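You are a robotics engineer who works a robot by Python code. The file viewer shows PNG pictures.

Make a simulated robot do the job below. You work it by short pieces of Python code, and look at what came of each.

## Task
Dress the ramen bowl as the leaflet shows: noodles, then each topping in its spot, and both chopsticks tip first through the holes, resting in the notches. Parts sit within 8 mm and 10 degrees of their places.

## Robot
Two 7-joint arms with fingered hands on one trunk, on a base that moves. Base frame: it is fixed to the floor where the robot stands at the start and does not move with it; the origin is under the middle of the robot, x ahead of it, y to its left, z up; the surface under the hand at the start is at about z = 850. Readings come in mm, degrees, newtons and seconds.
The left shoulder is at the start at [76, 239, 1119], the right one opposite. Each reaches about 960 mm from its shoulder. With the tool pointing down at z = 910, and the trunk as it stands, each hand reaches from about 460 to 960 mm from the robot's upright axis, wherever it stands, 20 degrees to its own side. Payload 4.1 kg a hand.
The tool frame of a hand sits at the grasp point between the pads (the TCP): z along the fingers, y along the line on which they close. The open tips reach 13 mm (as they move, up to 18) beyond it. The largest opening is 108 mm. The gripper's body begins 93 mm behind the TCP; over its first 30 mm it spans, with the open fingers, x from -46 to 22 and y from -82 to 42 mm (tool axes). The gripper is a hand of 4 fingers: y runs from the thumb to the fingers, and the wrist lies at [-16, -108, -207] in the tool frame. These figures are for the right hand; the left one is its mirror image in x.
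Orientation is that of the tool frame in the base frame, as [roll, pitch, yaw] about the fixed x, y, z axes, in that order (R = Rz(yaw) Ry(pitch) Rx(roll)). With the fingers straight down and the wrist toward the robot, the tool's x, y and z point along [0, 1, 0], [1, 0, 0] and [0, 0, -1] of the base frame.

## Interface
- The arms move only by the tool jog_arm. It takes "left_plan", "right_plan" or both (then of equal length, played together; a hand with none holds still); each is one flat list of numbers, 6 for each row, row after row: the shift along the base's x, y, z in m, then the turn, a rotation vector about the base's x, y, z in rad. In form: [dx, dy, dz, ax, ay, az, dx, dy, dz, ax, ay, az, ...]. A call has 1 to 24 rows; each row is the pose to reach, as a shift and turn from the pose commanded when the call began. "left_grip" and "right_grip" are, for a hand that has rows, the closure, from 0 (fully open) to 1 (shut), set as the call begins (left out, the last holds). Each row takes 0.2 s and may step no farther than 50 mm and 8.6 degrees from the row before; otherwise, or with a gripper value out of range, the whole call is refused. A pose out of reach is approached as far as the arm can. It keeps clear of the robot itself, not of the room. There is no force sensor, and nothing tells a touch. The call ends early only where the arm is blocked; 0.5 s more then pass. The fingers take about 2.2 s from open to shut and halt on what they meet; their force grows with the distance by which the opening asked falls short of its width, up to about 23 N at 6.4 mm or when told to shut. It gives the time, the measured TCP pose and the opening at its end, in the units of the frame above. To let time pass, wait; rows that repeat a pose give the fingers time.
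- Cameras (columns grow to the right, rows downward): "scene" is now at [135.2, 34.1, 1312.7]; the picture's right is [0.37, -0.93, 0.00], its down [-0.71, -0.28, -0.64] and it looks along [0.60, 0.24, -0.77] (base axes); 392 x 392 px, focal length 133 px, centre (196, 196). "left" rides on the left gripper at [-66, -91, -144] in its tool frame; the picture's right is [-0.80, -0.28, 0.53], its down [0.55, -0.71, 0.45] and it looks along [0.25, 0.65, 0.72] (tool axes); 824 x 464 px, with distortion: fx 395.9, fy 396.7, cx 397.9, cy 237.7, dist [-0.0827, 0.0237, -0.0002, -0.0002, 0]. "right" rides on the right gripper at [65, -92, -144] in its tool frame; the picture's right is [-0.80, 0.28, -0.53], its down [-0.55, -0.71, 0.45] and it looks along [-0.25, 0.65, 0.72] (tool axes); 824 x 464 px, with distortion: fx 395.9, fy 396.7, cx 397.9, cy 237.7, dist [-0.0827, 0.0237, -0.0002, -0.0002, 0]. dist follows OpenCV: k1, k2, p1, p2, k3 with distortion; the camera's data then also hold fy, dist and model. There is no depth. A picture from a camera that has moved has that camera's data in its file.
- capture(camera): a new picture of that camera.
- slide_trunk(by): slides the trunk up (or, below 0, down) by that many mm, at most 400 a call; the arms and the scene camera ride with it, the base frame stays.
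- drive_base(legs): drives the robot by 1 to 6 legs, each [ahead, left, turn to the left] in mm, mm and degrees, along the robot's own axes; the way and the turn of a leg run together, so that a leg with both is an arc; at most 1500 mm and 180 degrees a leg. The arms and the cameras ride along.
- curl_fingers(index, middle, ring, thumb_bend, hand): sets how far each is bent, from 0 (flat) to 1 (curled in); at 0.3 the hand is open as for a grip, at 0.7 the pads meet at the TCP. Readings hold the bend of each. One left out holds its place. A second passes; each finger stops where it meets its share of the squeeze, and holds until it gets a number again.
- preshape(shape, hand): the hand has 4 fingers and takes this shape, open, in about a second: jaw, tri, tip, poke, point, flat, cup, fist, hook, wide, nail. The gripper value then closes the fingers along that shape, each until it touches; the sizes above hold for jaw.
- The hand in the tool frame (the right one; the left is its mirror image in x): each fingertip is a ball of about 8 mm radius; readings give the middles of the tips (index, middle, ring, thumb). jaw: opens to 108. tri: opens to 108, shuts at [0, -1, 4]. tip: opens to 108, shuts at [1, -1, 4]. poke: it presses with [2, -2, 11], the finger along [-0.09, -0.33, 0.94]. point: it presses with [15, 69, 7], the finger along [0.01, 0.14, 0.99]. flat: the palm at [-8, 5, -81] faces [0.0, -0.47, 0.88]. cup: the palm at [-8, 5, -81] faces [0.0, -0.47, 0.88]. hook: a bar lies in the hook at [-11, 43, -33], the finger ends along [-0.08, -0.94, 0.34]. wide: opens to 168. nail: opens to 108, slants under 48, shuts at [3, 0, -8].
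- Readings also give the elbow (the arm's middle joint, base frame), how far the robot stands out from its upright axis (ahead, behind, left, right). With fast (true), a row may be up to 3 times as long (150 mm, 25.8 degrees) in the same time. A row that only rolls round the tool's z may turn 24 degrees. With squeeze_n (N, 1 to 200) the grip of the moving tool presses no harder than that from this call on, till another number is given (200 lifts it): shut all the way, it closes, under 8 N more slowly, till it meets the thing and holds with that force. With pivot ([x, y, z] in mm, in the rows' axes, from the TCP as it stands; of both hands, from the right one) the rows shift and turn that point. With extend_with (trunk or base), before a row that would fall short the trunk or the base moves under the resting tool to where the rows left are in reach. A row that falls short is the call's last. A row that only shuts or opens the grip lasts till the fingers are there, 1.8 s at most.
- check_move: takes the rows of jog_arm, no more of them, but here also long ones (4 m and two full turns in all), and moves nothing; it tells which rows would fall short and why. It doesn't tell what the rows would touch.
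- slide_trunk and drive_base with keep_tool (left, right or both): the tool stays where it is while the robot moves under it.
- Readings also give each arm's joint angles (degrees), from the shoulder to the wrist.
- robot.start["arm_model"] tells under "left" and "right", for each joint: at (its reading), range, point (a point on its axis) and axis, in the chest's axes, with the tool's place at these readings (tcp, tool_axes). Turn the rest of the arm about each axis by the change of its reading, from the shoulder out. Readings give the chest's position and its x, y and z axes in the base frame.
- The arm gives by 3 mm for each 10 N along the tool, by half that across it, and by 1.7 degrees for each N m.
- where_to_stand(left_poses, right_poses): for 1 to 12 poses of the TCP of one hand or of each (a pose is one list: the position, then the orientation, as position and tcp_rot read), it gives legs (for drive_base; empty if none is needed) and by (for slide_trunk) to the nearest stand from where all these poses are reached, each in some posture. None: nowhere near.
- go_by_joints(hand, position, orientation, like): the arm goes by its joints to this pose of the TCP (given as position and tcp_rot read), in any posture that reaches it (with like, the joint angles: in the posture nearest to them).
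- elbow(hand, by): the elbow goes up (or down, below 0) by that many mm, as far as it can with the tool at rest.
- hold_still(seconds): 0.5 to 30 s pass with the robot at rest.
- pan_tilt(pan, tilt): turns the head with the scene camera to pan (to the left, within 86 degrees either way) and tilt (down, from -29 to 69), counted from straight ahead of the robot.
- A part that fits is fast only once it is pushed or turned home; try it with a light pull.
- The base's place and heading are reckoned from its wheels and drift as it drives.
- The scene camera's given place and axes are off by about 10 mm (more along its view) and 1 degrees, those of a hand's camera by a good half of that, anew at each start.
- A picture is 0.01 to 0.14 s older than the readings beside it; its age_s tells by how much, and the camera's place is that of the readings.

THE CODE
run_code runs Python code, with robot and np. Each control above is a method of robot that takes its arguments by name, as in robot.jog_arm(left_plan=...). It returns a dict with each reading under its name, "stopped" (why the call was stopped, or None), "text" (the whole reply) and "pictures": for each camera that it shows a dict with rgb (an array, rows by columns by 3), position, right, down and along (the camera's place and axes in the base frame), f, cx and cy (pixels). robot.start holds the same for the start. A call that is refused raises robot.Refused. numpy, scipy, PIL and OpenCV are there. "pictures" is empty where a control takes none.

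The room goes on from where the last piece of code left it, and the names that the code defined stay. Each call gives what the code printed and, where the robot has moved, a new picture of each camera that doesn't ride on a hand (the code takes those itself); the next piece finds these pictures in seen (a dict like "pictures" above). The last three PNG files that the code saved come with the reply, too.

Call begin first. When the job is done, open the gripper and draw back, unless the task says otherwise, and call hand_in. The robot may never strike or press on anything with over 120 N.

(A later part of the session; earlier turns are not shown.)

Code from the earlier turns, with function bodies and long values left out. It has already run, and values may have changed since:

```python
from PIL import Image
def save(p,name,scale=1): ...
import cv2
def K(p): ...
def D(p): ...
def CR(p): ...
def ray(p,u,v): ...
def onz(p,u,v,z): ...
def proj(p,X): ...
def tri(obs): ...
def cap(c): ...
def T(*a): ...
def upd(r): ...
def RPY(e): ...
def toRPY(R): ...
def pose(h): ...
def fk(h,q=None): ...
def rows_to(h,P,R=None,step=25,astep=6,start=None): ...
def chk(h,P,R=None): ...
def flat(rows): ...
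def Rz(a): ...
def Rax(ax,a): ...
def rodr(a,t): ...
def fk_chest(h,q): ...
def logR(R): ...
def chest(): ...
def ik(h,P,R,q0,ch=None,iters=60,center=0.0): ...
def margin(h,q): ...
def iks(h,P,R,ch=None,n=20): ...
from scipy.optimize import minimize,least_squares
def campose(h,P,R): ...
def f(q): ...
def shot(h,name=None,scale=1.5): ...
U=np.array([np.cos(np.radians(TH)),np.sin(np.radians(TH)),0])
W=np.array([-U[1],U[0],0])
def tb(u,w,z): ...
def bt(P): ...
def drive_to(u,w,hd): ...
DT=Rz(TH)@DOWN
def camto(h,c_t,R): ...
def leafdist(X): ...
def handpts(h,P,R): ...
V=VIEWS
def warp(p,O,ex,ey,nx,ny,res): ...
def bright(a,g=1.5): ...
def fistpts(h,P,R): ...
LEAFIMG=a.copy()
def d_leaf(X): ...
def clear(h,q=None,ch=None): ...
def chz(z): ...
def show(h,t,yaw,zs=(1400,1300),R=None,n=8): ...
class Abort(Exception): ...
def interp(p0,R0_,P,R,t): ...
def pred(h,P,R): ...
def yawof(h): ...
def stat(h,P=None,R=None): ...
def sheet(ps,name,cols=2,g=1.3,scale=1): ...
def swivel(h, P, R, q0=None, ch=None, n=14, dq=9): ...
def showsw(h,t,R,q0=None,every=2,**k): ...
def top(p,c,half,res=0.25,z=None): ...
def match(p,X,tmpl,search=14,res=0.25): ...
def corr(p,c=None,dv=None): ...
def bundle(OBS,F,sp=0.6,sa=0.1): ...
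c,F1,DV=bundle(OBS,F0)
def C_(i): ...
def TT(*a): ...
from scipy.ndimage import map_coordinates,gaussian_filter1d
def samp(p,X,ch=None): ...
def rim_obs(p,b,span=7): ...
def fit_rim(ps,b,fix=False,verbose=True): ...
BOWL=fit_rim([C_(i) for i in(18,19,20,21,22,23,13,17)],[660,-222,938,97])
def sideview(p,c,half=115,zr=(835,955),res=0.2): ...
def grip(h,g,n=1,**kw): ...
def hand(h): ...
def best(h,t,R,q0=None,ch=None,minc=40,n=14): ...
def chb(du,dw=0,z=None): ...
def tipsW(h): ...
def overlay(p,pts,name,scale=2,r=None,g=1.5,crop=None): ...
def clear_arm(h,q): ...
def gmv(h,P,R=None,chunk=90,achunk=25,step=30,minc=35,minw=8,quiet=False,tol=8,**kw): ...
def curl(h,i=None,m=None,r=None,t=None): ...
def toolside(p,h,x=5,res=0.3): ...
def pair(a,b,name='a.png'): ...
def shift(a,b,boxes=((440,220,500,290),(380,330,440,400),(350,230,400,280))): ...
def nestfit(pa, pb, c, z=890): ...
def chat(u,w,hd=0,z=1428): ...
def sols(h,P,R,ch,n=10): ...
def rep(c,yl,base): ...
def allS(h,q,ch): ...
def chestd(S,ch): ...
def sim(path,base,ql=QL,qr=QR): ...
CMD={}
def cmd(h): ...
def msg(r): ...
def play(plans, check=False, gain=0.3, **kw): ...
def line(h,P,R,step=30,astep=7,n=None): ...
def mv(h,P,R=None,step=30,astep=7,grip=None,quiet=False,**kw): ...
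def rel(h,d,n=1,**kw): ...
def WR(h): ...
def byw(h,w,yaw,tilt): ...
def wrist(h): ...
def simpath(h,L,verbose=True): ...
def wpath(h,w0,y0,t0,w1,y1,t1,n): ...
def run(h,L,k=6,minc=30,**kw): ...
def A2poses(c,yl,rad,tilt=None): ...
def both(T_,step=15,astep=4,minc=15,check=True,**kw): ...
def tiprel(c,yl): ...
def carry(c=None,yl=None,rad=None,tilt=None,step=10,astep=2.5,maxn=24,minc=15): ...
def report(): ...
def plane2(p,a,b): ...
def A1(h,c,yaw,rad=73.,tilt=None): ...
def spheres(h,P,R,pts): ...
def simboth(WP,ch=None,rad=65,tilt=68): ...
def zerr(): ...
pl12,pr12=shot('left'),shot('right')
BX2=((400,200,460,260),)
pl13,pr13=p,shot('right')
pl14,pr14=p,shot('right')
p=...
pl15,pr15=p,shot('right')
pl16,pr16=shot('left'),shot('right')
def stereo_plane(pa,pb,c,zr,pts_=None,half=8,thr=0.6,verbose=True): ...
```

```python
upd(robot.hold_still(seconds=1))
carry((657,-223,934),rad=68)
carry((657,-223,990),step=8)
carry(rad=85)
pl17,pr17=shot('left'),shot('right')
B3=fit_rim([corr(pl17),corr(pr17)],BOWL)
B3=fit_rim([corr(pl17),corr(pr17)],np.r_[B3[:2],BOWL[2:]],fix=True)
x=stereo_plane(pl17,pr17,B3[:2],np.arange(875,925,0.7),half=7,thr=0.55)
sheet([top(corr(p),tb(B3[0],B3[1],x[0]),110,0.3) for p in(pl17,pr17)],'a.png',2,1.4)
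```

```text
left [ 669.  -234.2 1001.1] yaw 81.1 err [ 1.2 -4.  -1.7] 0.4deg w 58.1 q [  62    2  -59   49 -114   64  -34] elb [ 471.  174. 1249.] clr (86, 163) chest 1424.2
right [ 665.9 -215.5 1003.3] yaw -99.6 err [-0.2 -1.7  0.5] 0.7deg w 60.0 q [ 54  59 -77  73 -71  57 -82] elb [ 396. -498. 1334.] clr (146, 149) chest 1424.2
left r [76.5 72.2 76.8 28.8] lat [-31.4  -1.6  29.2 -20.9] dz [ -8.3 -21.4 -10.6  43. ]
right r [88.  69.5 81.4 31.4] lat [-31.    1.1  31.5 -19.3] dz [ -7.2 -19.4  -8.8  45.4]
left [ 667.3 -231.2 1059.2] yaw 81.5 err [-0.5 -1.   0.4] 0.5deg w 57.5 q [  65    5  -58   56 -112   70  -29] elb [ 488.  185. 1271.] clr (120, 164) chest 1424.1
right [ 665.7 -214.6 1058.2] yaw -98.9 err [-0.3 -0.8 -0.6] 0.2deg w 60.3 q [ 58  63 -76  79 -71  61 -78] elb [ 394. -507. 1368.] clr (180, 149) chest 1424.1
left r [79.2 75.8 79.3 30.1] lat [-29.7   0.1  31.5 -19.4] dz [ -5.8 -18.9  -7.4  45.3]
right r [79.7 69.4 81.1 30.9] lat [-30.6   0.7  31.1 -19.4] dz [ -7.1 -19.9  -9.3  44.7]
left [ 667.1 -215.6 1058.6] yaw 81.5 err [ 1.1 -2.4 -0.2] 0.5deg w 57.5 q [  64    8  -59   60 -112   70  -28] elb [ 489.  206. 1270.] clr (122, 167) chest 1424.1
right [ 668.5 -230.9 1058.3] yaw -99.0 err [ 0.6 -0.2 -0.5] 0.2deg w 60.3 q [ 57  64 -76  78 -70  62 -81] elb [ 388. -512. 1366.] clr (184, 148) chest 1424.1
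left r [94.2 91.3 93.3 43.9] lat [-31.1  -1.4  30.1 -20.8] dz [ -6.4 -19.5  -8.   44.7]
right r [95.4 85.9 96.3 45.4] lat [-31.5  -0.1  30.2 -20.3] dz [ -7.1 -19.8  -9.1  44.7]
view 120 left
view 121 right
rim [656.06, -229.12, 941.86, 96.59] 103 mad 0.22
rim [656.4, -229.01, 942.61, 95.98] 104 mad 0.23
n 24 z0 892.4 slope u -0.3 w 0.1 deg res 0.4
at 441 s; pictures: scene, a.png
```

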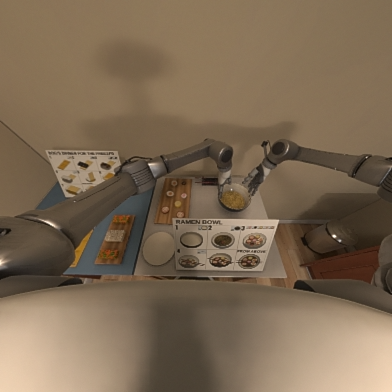

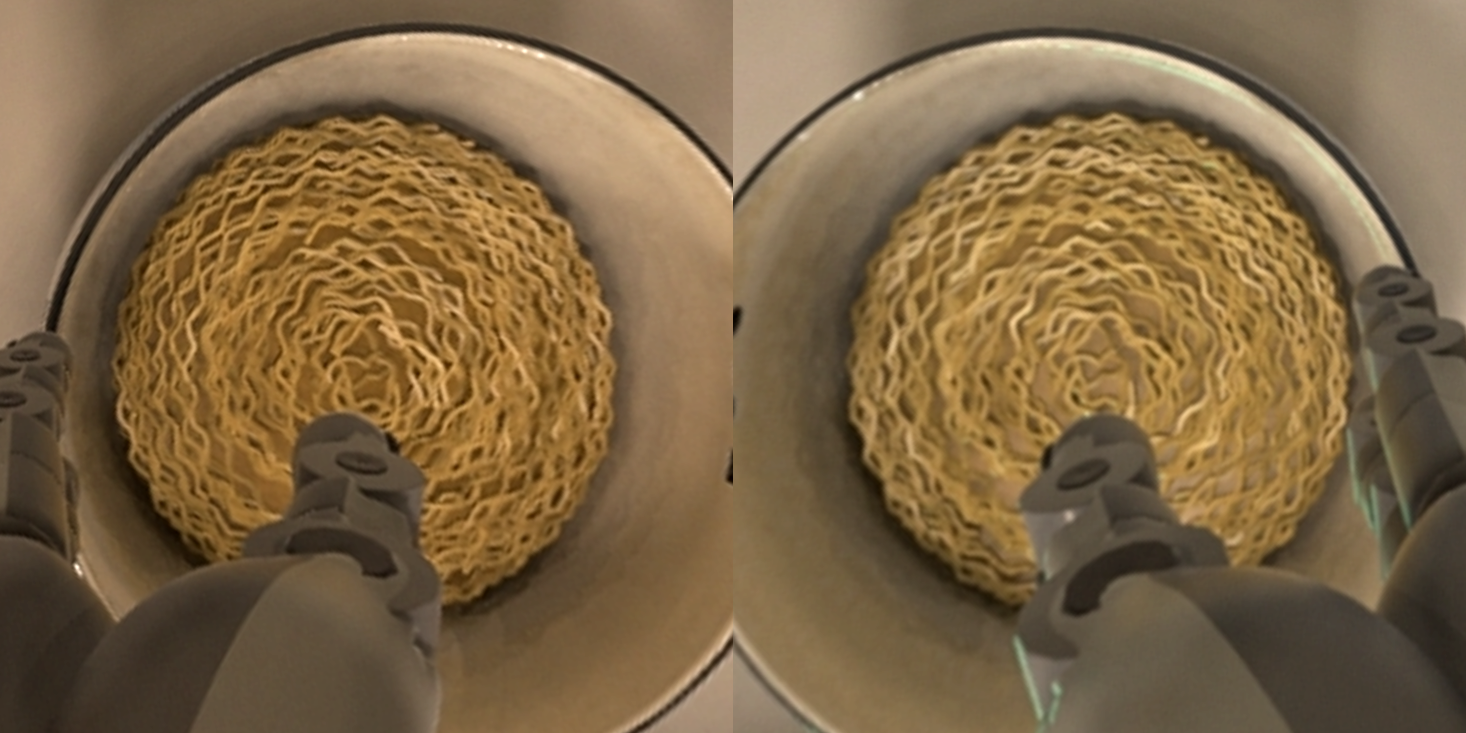

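```python
BOWL[:2]=[656.3,-229.0]
carry((657,-223,1060),rad=150,step=15,minc=40)
SC=240/853
LC=np.array([491.5,564.5])
LPX=dict(nar=(492,565),corn=(497,393),mush=(506,738),porkF=(344,471),porkN=(347,664),eggF=(645,484),eggN=(646,647))
def leafpatch(n,half=30,res=0.2):
    k=res/SC;N=int(2*half/res);cx,cy=LPX[n]
    M=np.array([[k,0,cx-k*(N-1)/2],[0,k,cy-k*(N-1)/2]])
    return cv2.warpAffine(LEAFIMG,M,(N,N),flags=cv2.INTER_CUBIC|cv2.WARP_INVERSE_MAP)
row1=[bright(leafpatch(n),1.7) for n in('nar','corn','mush','porkF','porkN','eggF','eggN')]
row2=[bright(top(C_(i),F1[n],30,0.2),1.4) for n,i in(('nar',15),('corn',15),('mush',15),('porkA',11),('porkB',12),('eggA',12),('eggB',12))]
Image.fromarray(np.vstack([np.hstack(row1),np.hstack(row2)])).save('a.png')
```

```text
left [ 658.7 -149.1 1130.5] yaw 81.5 err [-0.6 -0.6  1.7] 0.5deg w 57.5 q [  65   18  -55   76 -108   78  -23] elb [ 502.  276. 1290.] clr (164, 171) chest 1424.8
right [ 674.4 -296.4 1129.4] yaw -99.0 err [-0.3 -1.   0.6] 0.2deg w 60.3 q [ 59  71 -72  76 -66  70 -87] elb [ 365. -540. 1405.] clr (205, 140) chest 1424.8
left r [158.6 158.3 158.4 107.3] lat [-29.6   0.1  31.6 -19.3] dz [ -4.5 -17.6  -6.1  46.6]
right r [158.8 151.6 160.1 108.1] lat [-30.5   0.8  31.2 -19.4] dz [ -5.9 -18.7  -8.1  45.9]
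at 449 s; pictures: scene
```

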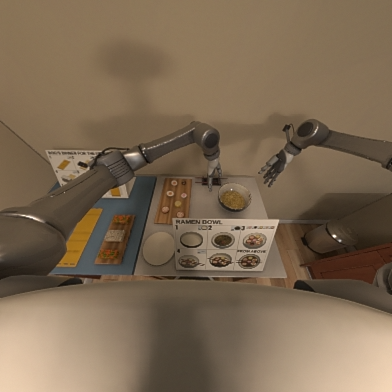

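View /workdir/runs/start0/a.png

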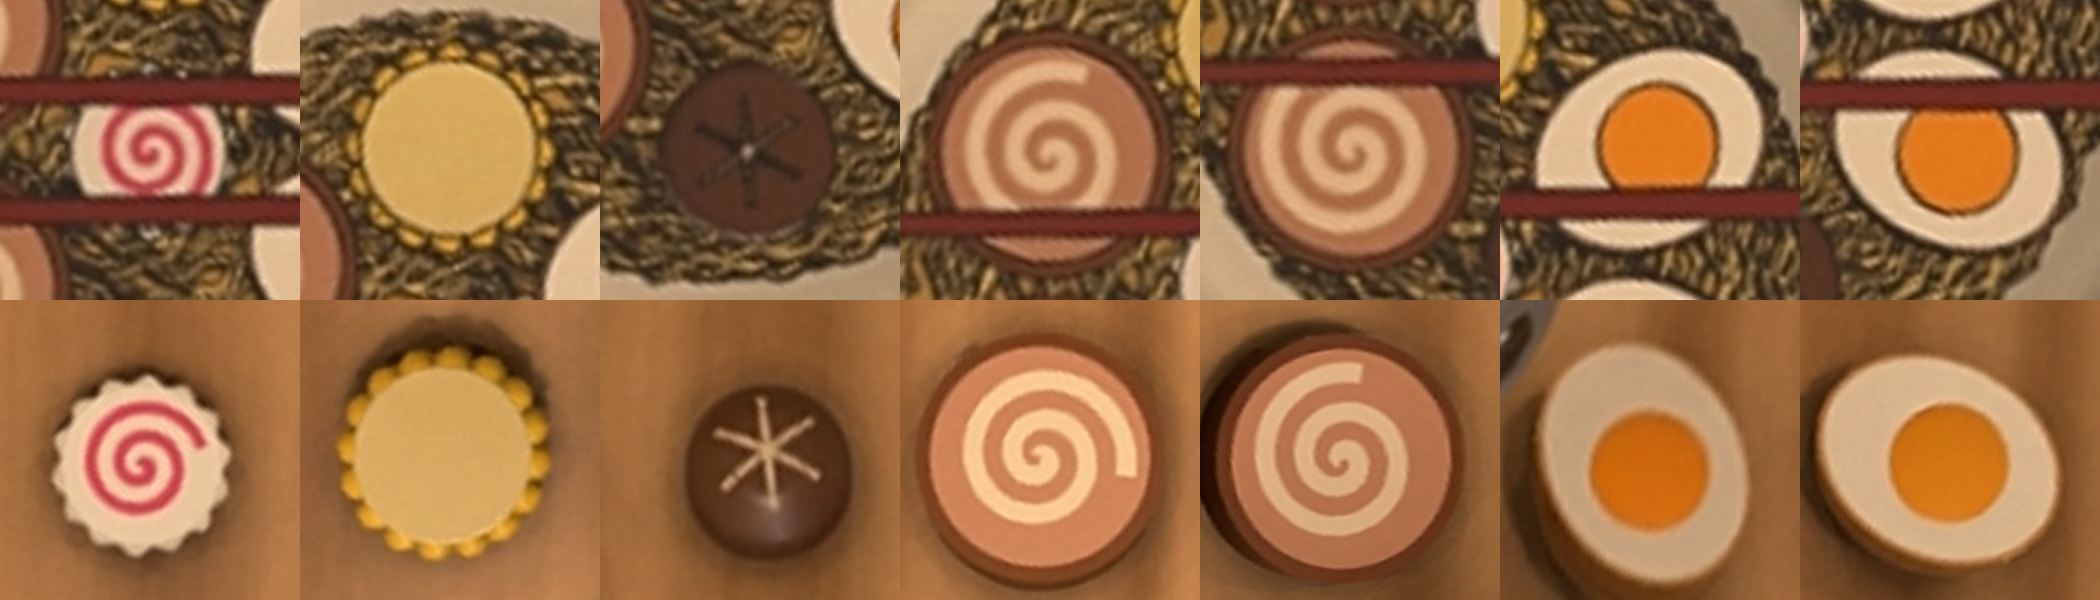

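```python
CMD.clear()
print(wrist('left'),wrist('right'))
L=wpath('left',wrist('left'),96,59,(610,60,1330),0,0,20);simpath('left',L)
Lr=wpath('right',wrist('right'),-84,59,(560,-380,1430),15,0,20);simpath('right',Lr)
run('left',L);run('right',Lr)
for h in('left','right'):upd(robot.preshape(shape='tip',hand=h))
FLAT={'left':False,'right':False}
gmv('left',tb(730,20,1060),DT)
gmv('right',tb(660,-250,1230),Rz(30)@Rax(W,-15)@DT)
def toolside(p,h,x=5,res=0.3):
    P,R=pose(h);return warp(corr(p),P+R@np.array([x,-85,-110]),R[:,1],R[:,2],int(180/res),int(135/res),res)
ims=[]
for s in('tip','nail'):
    upd(robot.preshape(shape=s,hand='left'))
    for g in(0.45,0.65,0.93):
        grip('left',g);upd(robot.hold_still(seconds=0.7));hand('left');ims.append(toolside(shot('right'),'left',x=-2))
sheet(ims,'a.png',3,1.8)
```

```text
[ 631.4  -30.5 1330.4] [ 671.2 -419.5 1328.4]
left margin/leaf/chest/wall [ 23.5 158.7 241.   80.1] q end [  78   39  -77   92 -131   72 -103] elb [ 512.  368. 1412.]
right margin/leaf/chest/wall [ 14.8 199.7 314.2 130.9] q end [  67   87  -69  104  -97   47 -157] elb [ 300. -577. 1490.]
left [ 719.2   43.9 1123.2] yaw 0.1 err [ 1.2 -0.1  0.2] 0.2deg w 57.5 q [  79   38  -78   92 -131   72 -102] elb [ 509.  371. 1416.] clr (207, 82) chest 1426.3
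right [ 661.  -336.8 1224.2] yaw 15.4 err [ 0.8 -0.2  1.2] 0.6deg w 60.3 q [  68   89  -70  104  -95   46 -158] elb [ 291. -572. 1488.] clr (242, 133) chest 1415.0
left [ 730.9   21.2 1060. ] yaw 0.1 err [0.9 1.2 0. ] 0.1deg w 100.8 q [  76   32  -80   85 -134   68 -102] elb [ 514.  338. 1373.] clr (173, 118) chest 1415.0
right [ 659.4 -249.3 1229.7] yaw 29.6 err [-0.6  0.7 -0.3] 0.2deg w 105.1 q [  66   87  -69  112 -102   29 -160] elb [ 297. -571. 1480.] clr (207, 207) chest 1414.7
left tip w 58.7 bend [0.48, 0.93, 0.95, 0.48] [[0.4, 36.5, 4.5], [10.7, -3.9, -50.9], [27.2, -7.1, -59.4], [3.4, -37.2, 3.1]]
view 122 right
left tip w 37.9 bend [0.55, 0.93, 0.95, 0.56] [[0.2, 26.5, 3.8], [9.1, -3.3, -50.0], [26.8, -6.4, -59.1], [2.8, -26.8, 2.4]]
view 123 right
left tip w 9.0 bend [0.67, 0.93, 0.95, 0.67] [[-0.9, 10.5, 4.2], [9.6, -4.0, -51.1], [26.7, -6.7, -60.1], [0.1, -12.4, 2.9]]
view 124 right
left nail w 59.7 bend [0.51, 0.93, 0.95, 0.4] [[-0.2, 36.4, -2.1], [8.8, -3.7, -50.1], [26.7, -6.6, -59.9], [3.6, -39.0, -3.8]]
view 125 right
left nail w 38.5 bend [0.62, 0.93, 0.95, 0.29] [[-0.4, 26.2, -7.0], [9.4, -4.1, -51.3], [27.2, -7.1, -59.9], [1.1, -28.2, -9.5]]
view 126 right
left nail w 6.4 bend [0.72, 0.93, 0.95, 0.29] [[-3.3, 12.5, -7.4], [9.4, -4.1, -51.3], [26.9, -8.0, -59.9], [-2.5, -12.7, -9.3]]
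view 127 right
at 481 s; pictures: scene, a.png
```

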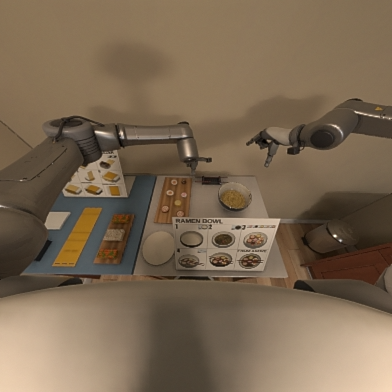

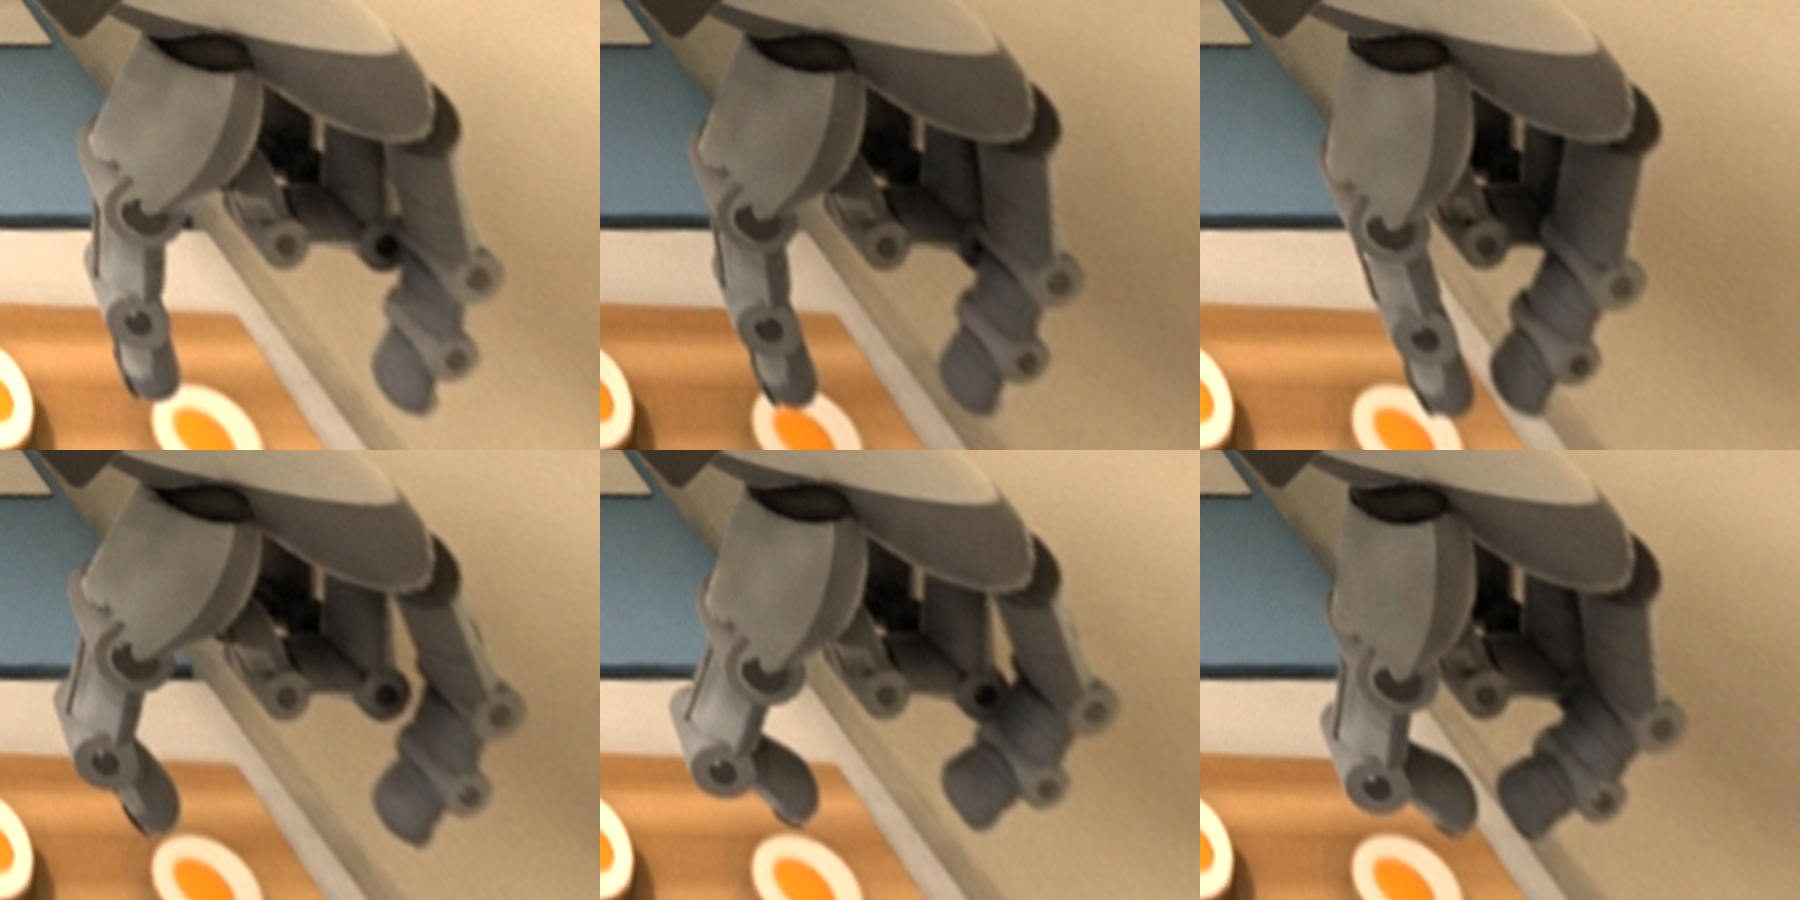

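```python
upd(robot.preshape(shape='tip',hand='left'))
gmv('right',tb(590,-400,1300),Rz(10)@DT)
gmv('left',tb(650,150,1090),Rz(-10)@DT)
drive_to(60,-58,0);drive_to(108,-58,0);CMD.clear()
upd(robot.slide_trunk(by=10))
# clean templates: find true centres on the board views
def ring_fit(im,c,r0,span,res=0.2,ell=False,sign=-1,ch=None):
    g=im.astype(float).mean(2) if ch is None else ch(im.astype(float));c=np.array(c,float)
    for it in range(3):
        P=[]
        for a in np.radians(np.arange(0,360,6)):
            rs=np.arange(r0-span,r0+span,0.1)/res;x=c[0]+rs*np.cos(a);y=c[1]-rs*np.sin(a)
            d=gaussian_filter1d(map_coordinates(g,[y,x],order=1,mode='nearest'),4,order=1)*sign;i=np.argmax(d);P.append((x[i],y[i]))
        P=np.array(P)
        if ell:
            def f(x):
                q=(P-x[:2])*[1,-1];a=x[4];q=q@np.array([[np.cos(a),-np.sin(a)],[np.sin(a),np.cos(a)]]);return (np.hypot(q[:,0]/x[2],q[:,1]/x[3])-1)*100
            s=min((least_squares(f,[*c,24/res,18.5/res,a0],loss='cauchy',f_scale=1.5) for a0 in(0,1,2)),key=lambda s:s.cost)
        else:s=least_squares(lambda x:np.linalg.norm(P-x[:2],axis=1)-x[2],[*c,r0/res],loss='cauchy',f_scale=1.5)
        c=s.x[:2]
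    return s.x
blue=lambda a:a[...,2]
yolk=lambda a:(a[...,0]-a[...,2])/(a[...,0]+20)
for n,i in(('eggA',12),('eggA',11),('eggB',12),('eggB',11),('eggB',15)):
    im=top(C_(i),F1[n],32,0.2);e=ring_fit(im,(160,160),21,6,ell=True,ch=blue);y=ring_fit(im,(160,160),12,3,ch=yolk)
    print(n,i,'ell',np.round((e[:2]-159.5)*0.2,1),np.round(e[2:4]*0.2,1),round(np.degrees(e[4])%180,1),'yolk off',np.round((y[:2]-e[:2])*[0.2,-0.2],2))
for n in('eggF','eggN'):
    im=leafpatch(n,32);e=ring_fit(im,(160,160),21,6,ell=True,ch=blue);y=ring_fit(im,(168,160),11.5,3,ch=yolk)
    print(n,'ell',np.round((e[:2]-159.5)*0.2,1),np.round(e[2:4]*0.2,1),round(np.degrees(e[4])%180,1),'yolk off',np.round((y[:2]-e[:2])*[0.2,-0.2],2))
for n,i,r in(('porkA',11,22),('porkA',12,22),('porkB',12,22),('porkB',11,22),('nar',15,16.5),('nar',11,16.5),('corn',15,17.5),('corn',11,17.5)):
    im=top(C_(i),F1[n],32,0.2);e=ring_fit(im,(160,160),r,3.5,ch=blue);print(n,i,np.round((e[:2]-159.5)*0.2,1),round(e[2]*0.2,1))
```

```text
right [ 589.3 -398.9 1297.7] yaw 10.0 err [-0.7  1.1 -2.3] 0.1deg w 105.1 q [  68  106  -66  111  -84   49 -164] elb [ 190. -588. 1538.] clr (287, 260) chest 1415.1
left [ 650.2  150.2 1089.2] yaw -10.2 err [ 0.2  0.2 -0.8] 0.2deg w 101.4 q [  74   57  -81  111 -133   60 -107] elb [ 450.  485. 1413.] clr (129, 197) chest 1415.8
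base [ 62.  -54.9] 0.1 None
base [108.8 -60.4] -0.1 None
eggA 12 ell [-1.   2.7] [24.6 19.4] 115.8 yolk off [ 1.  -1.6]
eggA 11 ell [-1.   3.2] [24.6 19.3] 116.5 yolk off [ 1.  -1.6]
eggB 12 ell [-2.1  1.8] [24.6 19.2] 152.8 yolk off [ 1.9 -0.9]
eggB 11 ell [-2.1  2. ] [24.5 19.3] 151.9 yolk off [ 1.8 -0.8]
eggB 15 ell [-2.   1.7] [24.3 19.5] 151.8 yolk off [ 1.7 -1.1]
eggF ell [-0.1 -0.1] [23.6 18.7] 28.0 yolk off [1.7 1. ]
eggN ell [-0.2 -0.1] [23.9 18.4] 151.6 yolk off [ 1.7 -1. ]
porkA 11 [-2.   1.4] 22.0
porkA 12 [-2.   1.5] 22.0
porkB 12 [-1.8  1.8] 22.0
porkB 11 [-1.7  1.6] 22.0
nar 15 [-1.3  3.3] 17.1
nar 11 [-1.7  3.5] 17.2
corn 15 [-1.6  1.3] 17.7
corn 11 [-1.3  1.1] 17.7
at 491 s; pictures: scene
```

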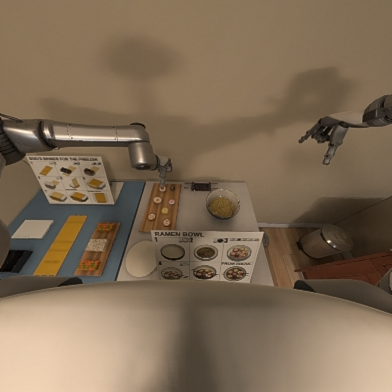

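```python
def off(n,dx,dy): return F1[n]-W*dx-U*dy
CEN=dict(eggA=off('eggA',-1,3),eggB=off('eggB',-2.1,1.9),porkA=off('porkA',-2,1.45),porkB=off('porkB',-1.75,1.7),nar=off('nar',-1.4,3.4),corn=off('corn',-1.5,1.2))
Xm,e=tri([(C_(i),*proj(C_(i),F1['mush']-W*3.2+U*0.4)[0]) for i in(15,)]+[(C_(17),413.5,712.5-464)]) if False else (F1['mush']-W*3.2+U*0.3,0)
CEN['mush']=Xm
def rot(im,a):
    n=im.shape[0];return cv2.warpAffine(im,cv2.getRotationMatrix2D(((n-1)/2,(n-1)/2),a,1),(n,n),flags=cv2.INTER_LINEAR,borderMode=cv2.BORDER_REPLICATE)
RES=0.3
TP=dict(egg=(rot(top(C_(12),CEN['eggB'],27,RES),28),26,360),pork=(rot(top(C_(11),CEN['porkA'],24,RES),10),22.5,360),nar=(rot(top(C_(15),CEN['nar'],18,RES),-20),16,360),corn=(top(C_(15),CEN['corn'],22.5,RES),21,20),mush=(rot(top(C_(15),CEN['mush'],12,RES),-35),10,60))
def feat(im,typ):
    f=im.astype(np.float32)
    if typ=='egg':return np.dstack([f[...,2],(f[...,0]-f[...,2])*0.7])
    if typ=='corn':return np.dstack([f[...,1],f[...,2]*1.5])
    return f[...,1]
def loc_im(im,typ,search,angs=None,valid=None):
    T0,r,sym=TP[typ];n=T0.shape[0];yy,xx=np.mgrid[:n,:n]-(n-1)/2
    F=cv2.GaussianBlur(feat(im,typ),(0,0),1.2)
    def sc(a):
        t=cv2.GaussianBlur(feat(rot(T0,a),typ),(0,0),1.2)
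        if typ=='egg':
            c,s=np.cos(np.radians(a)),np.sin(np.radians(a));m=(np.hypot((xx*c-yy*s)/26.3,(xx*s+yy*c)/21)*RES<1)
        else:m=np.hypot(xx,yy)*RES<r
        if valid is not None:
            k=(im.shape[0]-n)//2;m=m&valid[k:k+n,k:k+n]
        m=m.astype(np.float32)
        if t.ndim==3:m=np.dstack([m,m])
        S=np.nan_to_num(cv2.matchTemplate(F,t,cv2.TM_CCOEFF_NORMED,mask=m),nan=-1,posinf=-1,neginf=-1);_,v,_,l=cv2.minMaxLoc(S)
        return v,a,(np.array(l)-(S.shape[0]-1)/2)*RES
    b=max((sc(a) for a in(angs if angs is not None else np.arange(0,sym,min(10,sym/8)))),key=lambda x:x[0])
    b=max((sc(a) for a in b[1]+np.arange(-6,6.1,1.0)),key=lambda x:x[0])
    return b
def locate(p,typ,X,search=10,angs=None):
    n=TP[typ][0].shape[0];im=top(corr(p),X,n*RES/2+round(search/RES)*RES+1e-6,RES)
    v,a,d=loc_im(im,typ,search,angs);return X-W*d[0]-U*d[1],(a+180)%360-180,v
TYP=dict(eggA='egg',eggB='egg',porkA='pork',porkB='pork',nar='nar',corn='corn',mush='mush',porkF='pork',porkN='pork',eggF='egg',eggN='egg')
GOAL={}
for n in LPX:
    t=TYP[n];im=leafpatch(n,TP[t][0].shape[0]*RES/2+3+1e-6,RES)
    f=im.astype(int);stick=(f[...,1]<45)&(f[...,0]>1.9*f[...,1]);valid=~(cv2.dilate(cv2.morphologyEx(stick.astype(np.uint8),cv2.MORPH_OPEN,np.ones((5,25))),np.ones((9,25)))>0)
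    if t=='mush':im=255-im;valid=None
    v,a,d=loc_im(im,t,3,valid=valid)
    xy=(np.array(LPX[n])-LC)*[1,-1]*SC
    print(n,xy,d*[1,-1],a,round(v,2));GOAL[n]=[*(xy+d*[1,-1]*(v>0.6)),a]
for n in CEN:
    print(n,[(bt(X)[:2].round(1).tolist(),a,round(v,2)) for X,a,v in(locate(V[i],TYP[n],CEN[n]) for i in(11,17,29))])
Image.fromarray(np.hstack([cv2.resize(bright(TP[t][0],1.4),(300,300)) for t in TP])).save('a.png')
```

```text
nar [ 0.1 -0.1] [-0.3 -0.6] 281.0 0.83
corn [ 1.5 48.3] [0.  0.6] 3.5 0.84
mush [  4.1 -48.8] [3.  2.4] 58.5 0.19
porkF [-41.5  26.3] [ 0.  -0.9] 67.0 0.93
porkN [-40.7 -28. ] [ 0.6 -0. ] 134.0 0.96
eggF [43.2 22.6] [-0.3 -0. ] 27.0 0.93
eggN [ 43.5 -23.2] [-0.3 -0. ] 331.0 0.92
eggA [([799.0, 157.2], np.float64(-62.0), 0.99), ([799.9, 156.9], np.float64(-59.0), 0.94), ([800.8, 157.5], np.float64(-62.0), 0.99)]
eggB [([707.3, 175.2], np.float64(-27.0), 1.0), ([707.9, 174.9], np.float64(-27.0), 0.99), ([708.2, 175.5], np.float64(-27.0), 0.99)]
porkA [([593.9, 192.9], np.float64(-10.0), 1.0), ([594.5, 192.6], np.float64(-11.0), 0.99), ([594.8, 193.5], np.float64(-10.0), 0.99)]
porkB [([559.3, 96.6], np.float64(79.0), 0.99), ([559.6, 96.3], np.float64(80.0), 0.99), ([559.9, 97.2], np.float64(79.0), 0.99)]
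nar [([700.0, 83.5], np.float64(20.0), 1.0), ([700.6, 82.9], np.float64(20.0), 0.99), ([700.9, 83.5], np.float64(21.0), 0.99)]
corn [([634.5, 117.2], np.float64(0.0), 0.93), ([634.8, 116.9], np.float64(0.0), 0.99), ([635.1, 117.5], np.float64(0.0), 0.99)]
mush [([814.2, 92.4], np.float64(35.5), 0.91), ([815.4, 91.8], np.float64(35.5), 0.98), ([816.0, 92.1], np.float64(34.5), 0.96)]
at 491 s; pictures: a.png
```

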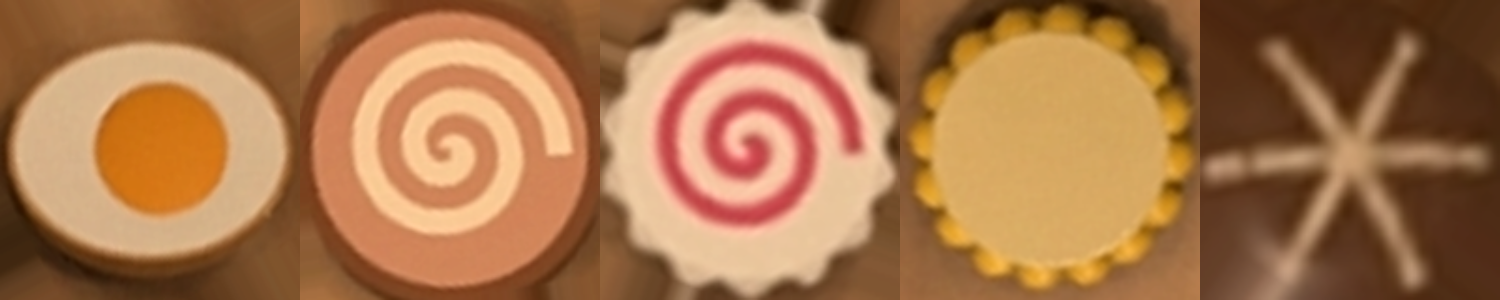

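```python
GOAL['mush'][2]=34;GOAL['nar']=[0,0,-80];GOAL['porkF'][:2]=[-41.5,26];GOAL['porkN'][:2]=[-40.4,-28];GOAL['eggF']=[43.2,22.8,28];GOAL['eggN']=[43.2,-23,-28];GOAL['corn'][:2]=[1.6,48.8]
print('board far right top',TT((15,444,105),(17,401,657-464),(11,1395-824,65),(24,1123-824,659-464),(26,1200-824,1126-928)))
print('board near right top',TT((15,735,418),(17,768,779-464),(10,787,371),(13,1495-824,569-464)))
print('board far left top',TT((11,1246-824,161),(16,1213-824,210),(26,1066-824,1006-928),(25,342,1045-928)))
gmv('left',tb(700,-40,1080),Rz(-40)@DT)
pa=shot('left')
gmv('left',tb(690,-120,1090),Rz(-10)@Rax(W,10)@DT)
pb=shot('left')
BOWL[:2]=fit_rim([corr(pa),corr(pb)],BOWL,fix=True)[:2]
ims=[top(corr(p),tb(BOWL[0],BOWL[1],920.5),110,0.3) for p in(pa,pb)]
sheet(ims,'a.png',2,1.4)
sheet([sideview(C_(i),bt(CEN[n]),32,(852,892),0.15) for n,i in(('porkA',13),('nar',12),('corn',12),('eggB',25),('mush',12),('porkB',30))],'b.png',3,1.6)
```

```text
board far right top (array([858.6,  35.3, 861.2]), [0.5, 0.8, 1.1, 0.9, 1.7])
board near right top (array([498.7,  49.2, 858. ]), [0.9, 2.5, 2.3, 1.2])
board far left top (array([863.4, 228.4, 869.7]), [0.8, 1.0, 0.2, 0.4])
left [ 700.9  -41.7 1080.2] yaw -40.1 err [ 0.9 -1.7  0.2] 0.5deg w 101.4 q [  77   45  -86   99 -121   43 -136] elb [ 543.  339. 1413.] clr (154, 148) chest 1424.1
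view 128 left
left [ 690.9 -122.3 1090.2] yaw -10.1 err [ 0.9 -2.3  0.2] 0.3deg w 101.4 q [  82   28  -82   90 -121   71 -105] elb [ 580.  227. 1405.] clr (189, 145) chest 1425.1
view 129 left
rim [656.78, -227.69, 942.61, 95.98] 140 mad 0.43
at 499 s; pictures: scene, a.png, b.png
```

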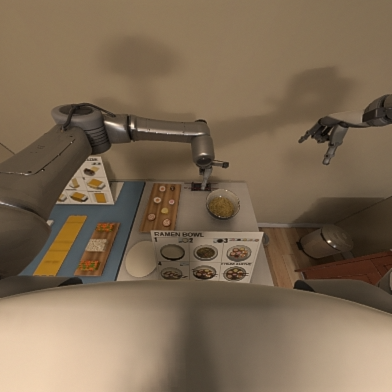

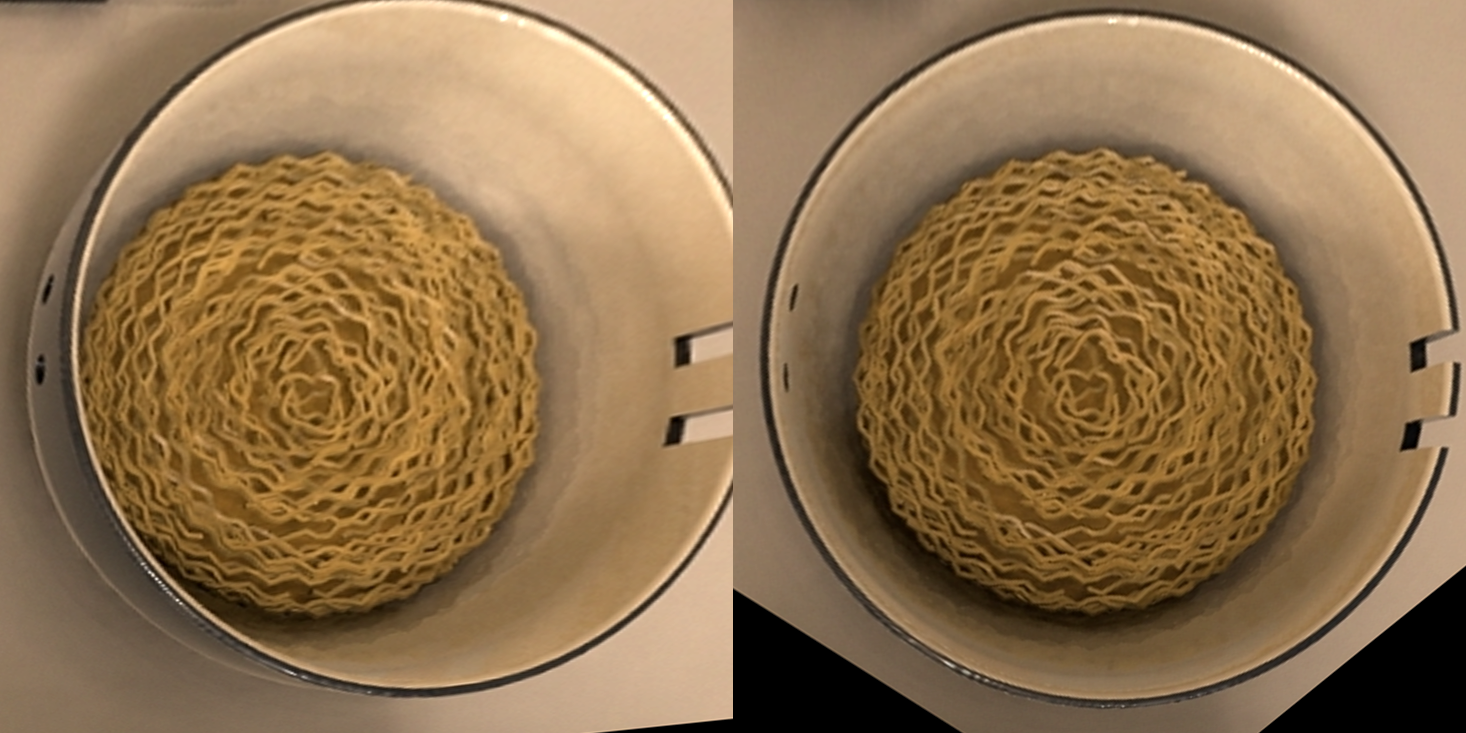

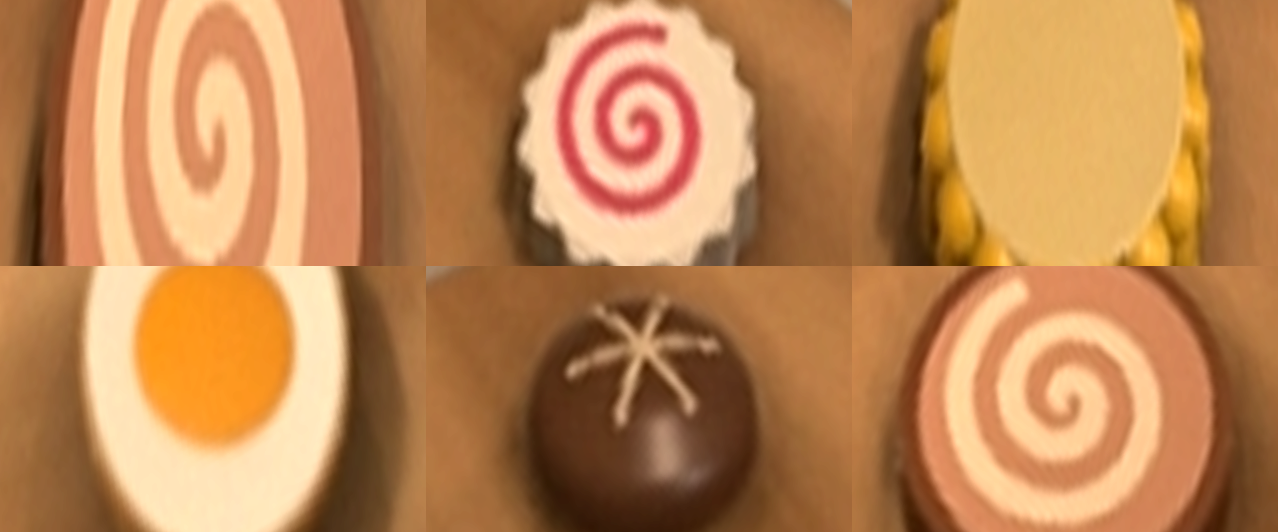

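```python
BOWL[:2]=[656.6,-228.2];BETA=-5.3
def crop_overlay(q,X,circs,half=45,s=7,g=1.6):
    uv=proj(q,X)[0];x0,y0=int(uv[0]-half),int(uv[1]-half)
    im=cv2.warpAffine(bright(q['rgb'],g),np.array([[s,0,-x0*s+(s-1)/2],[0,s,-y0*s+(s-1)/2]],float),(2*half*s,2*half*s),flags=cv2.INTER_CUBIC)
    for (c,r,col) in circs:
        a=np.radians(np.arange(0,360,8));P=(proj(q,c+r*(np.cos(a)[:,None]*U+np.sin(a)[:,None]*W))-[x0,y0])*s
        for t in P:cv2.circle(im,(int(t[0]),int(t[1])),1,col,-1)
    return im
ims=[]
for n,i,r in(('porkB',31,24.6),('porkA',30,24.6),('nar',12,17.6),('corn',30,21),('eggB',30,8),('mush',12,17.3)):
    X=CEN[n]
    if n!='mush':X=locate(V[i],TYP[n],X)[0]
    zz=lambda z:np.r_[X[:2],z]
    ims.append(crop_overlay(corr(V[i]),zz(868),[(zz(860),r,(0,255,0)),(zz(864),r,(0,255,255)),(X,r,(255,255,255))],half=42))
sheet(ims,'a.png',3,1)
```

```text
at 499 s; pictures: a.png
```

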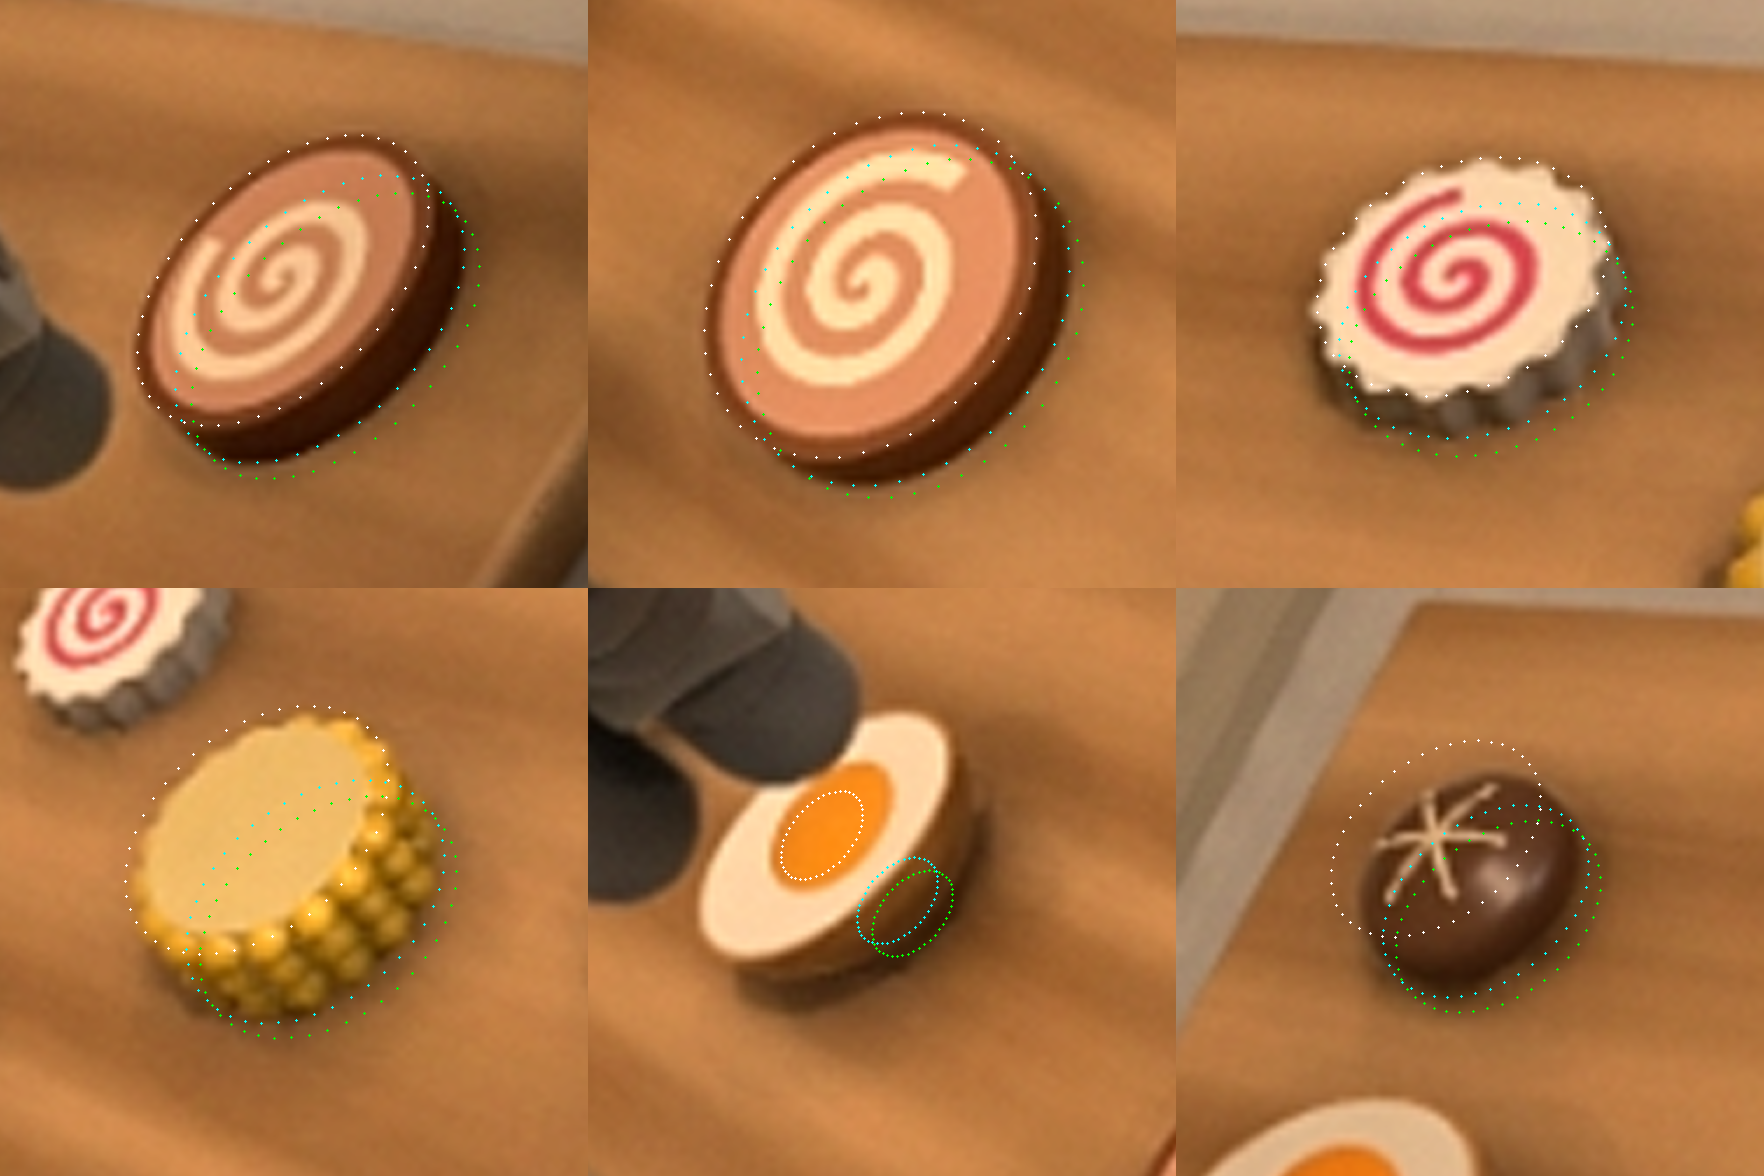

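```python
ZB=864.5;ZN=891.
HT=dict(nar=8.9,pork=8.7,corn=17.1,egg=19.1,mush=15.3)
def gval(w): return float(np.clip((106-w)/104.5,0,1))
def pinch(h): return np.array([1.5 if h=='left' else -1.5,-0.3,3.3])
def RT(yaw,roll=0): return Rz(yaw)@Rax(U,roll)@DT
def tcp_for(h,X,R): return X-R@pinch(h)
def bowlpt(x,y,z): return tb(BOWL[0],BOWL[1],z)+Rz(BETA)@(-W*x+U*y)
def tobowl(X): d=Rz(-BETA)@(X-tb(BOWL[0],BOWL[1],0));return np.array([-d@W,d@U])
def zoom(p,X,half=110,s=3.5,marks=(),g=1.5):
    q=corr(p);uv=proj(q,X)[0];x0,y0=int(uv[0]-half),int(uv[1]-half)
    im=cv2.warpAffine(bright(q['rgb'],g),np.array([[s,0,-x0*s+(s-1)/2],[0,s,-y0*s+(s-1)/2]],float),(int(2*half*s),int(2*half*s)),flags=cv2.INTER_CUBIC)
    for M in marks:
        t=(proj(q,M)[0]-[x0,y0])*s;cv2.drawMarker(im,(int(t[0]),int(t[1])),(0,255,0),cv2.MARKER_CROSS,12,1)
    return im
POS={n:[CEN[n].copy(),a] for n,a in dict(eggA=-62,eggB=-27,porkA=-10,porkB=79,nar=20,corn=0,mush=35).items()}
def hover(h,n,yaw,w,roll=0,dz=50,zsafe=985):
    X=POS[n][0];R=RT(yaw,roll);p0,_=cmd(h)
    P=tcp_for(h,np.r_[X[:2],X[2]+dz],R)
    grip(h,gval(w),squeeze_n=200)
    if np.linalg.norm((P-p0)[:2])>60:
        if p0[2]<zsafe-10:gmv(h,np.r_[p0[:2],zsafe],quiet=True)
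        gmv(h,np.r_[P[:2],zsafe],R,quiet=True)
    gmv(h,P,R,step=20)
    p=shot(h);Xn,a,v=locate(p,TYP[n],X,angs=POS[n][1]+np.array([-12,0,12]))
    print(n,'at',bt(Xn),'ang',a,'score %.2f'%v,'moved',bt(Xn-X))
    if v>0.8:POS[n]=[Xn,a]
    return p
def route(h,poses): return play({h:poses},check=True)
X=POS['nar'][0]
print(route('left',[(np.r_[X[:2],985],RT(35)),(np.r_[X[:2],875],RT(35)),(np.r_[X[:2],985],RT(35)),(tb(680,-50,985),RT(-20)),(bowlpt(0,0,985),RT(-70)),(bowlpt(0,0,900),RT(-70))]))
print(best('left',(700,83,875),RT(35)));print(best('left',(657,-228,900),RT(-70)))
```

```text
every row is in reach
m 30 q [  76   26 -116   80 -134   64  -46] elb [ 568.  227. 1352.] clr (113, 160) elbz 1219-1400
none (best m -19)
at 501 s; pictures: scene
```

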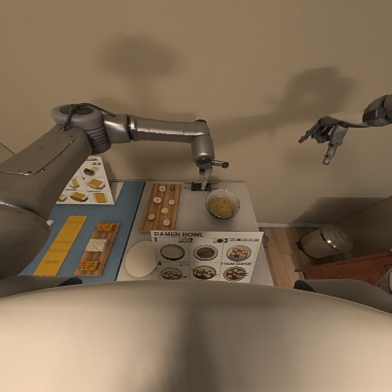

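```python
print(route('left',[(np.r_[X[:2],985],RT(45)),(np.r_[X[:2],875],RT(45)),(np.r_[X[:2],985],RT(45)),(tb(680,-50,985),RT(-10)),(bowlpt(0,0,985),RT(-60)),(bowlpt(0,0,900),RT(-60))]))
p=hover('left','nar',45,48)
hand('left')
Image.fromarray(zoom(p,POS['nar'][0],marks=[POS['nar'][0]]+list(tipsW('left')[[0,3]]),half=130)).save('a.png')
```

```text
every row is in reach
left [702.4  81.3 927.7] yaw 45.0 err [ 0.3 -1.1  1. ] 0.0deg w 47.9 q [  65   34  -89   87 -141   86  -56] elb [ 536.  296. 1310.] clr (118, 165) chest 1424.1
view 130 left
nar at [700.   84.4 873.4] ang 19.0 score 0.99 moved [-0.9  1.2  0. ]
left tip w 47.9 bend [0.52, 0.93, 0.95, 0.52] [[0.1, 32.2, 4.8], [9.0, -4.6, -52.2], [26.2, -7.3, -60.3], [2.7, -32.0, 2.9]]
at 509 s; pictures: scene, a.png
```

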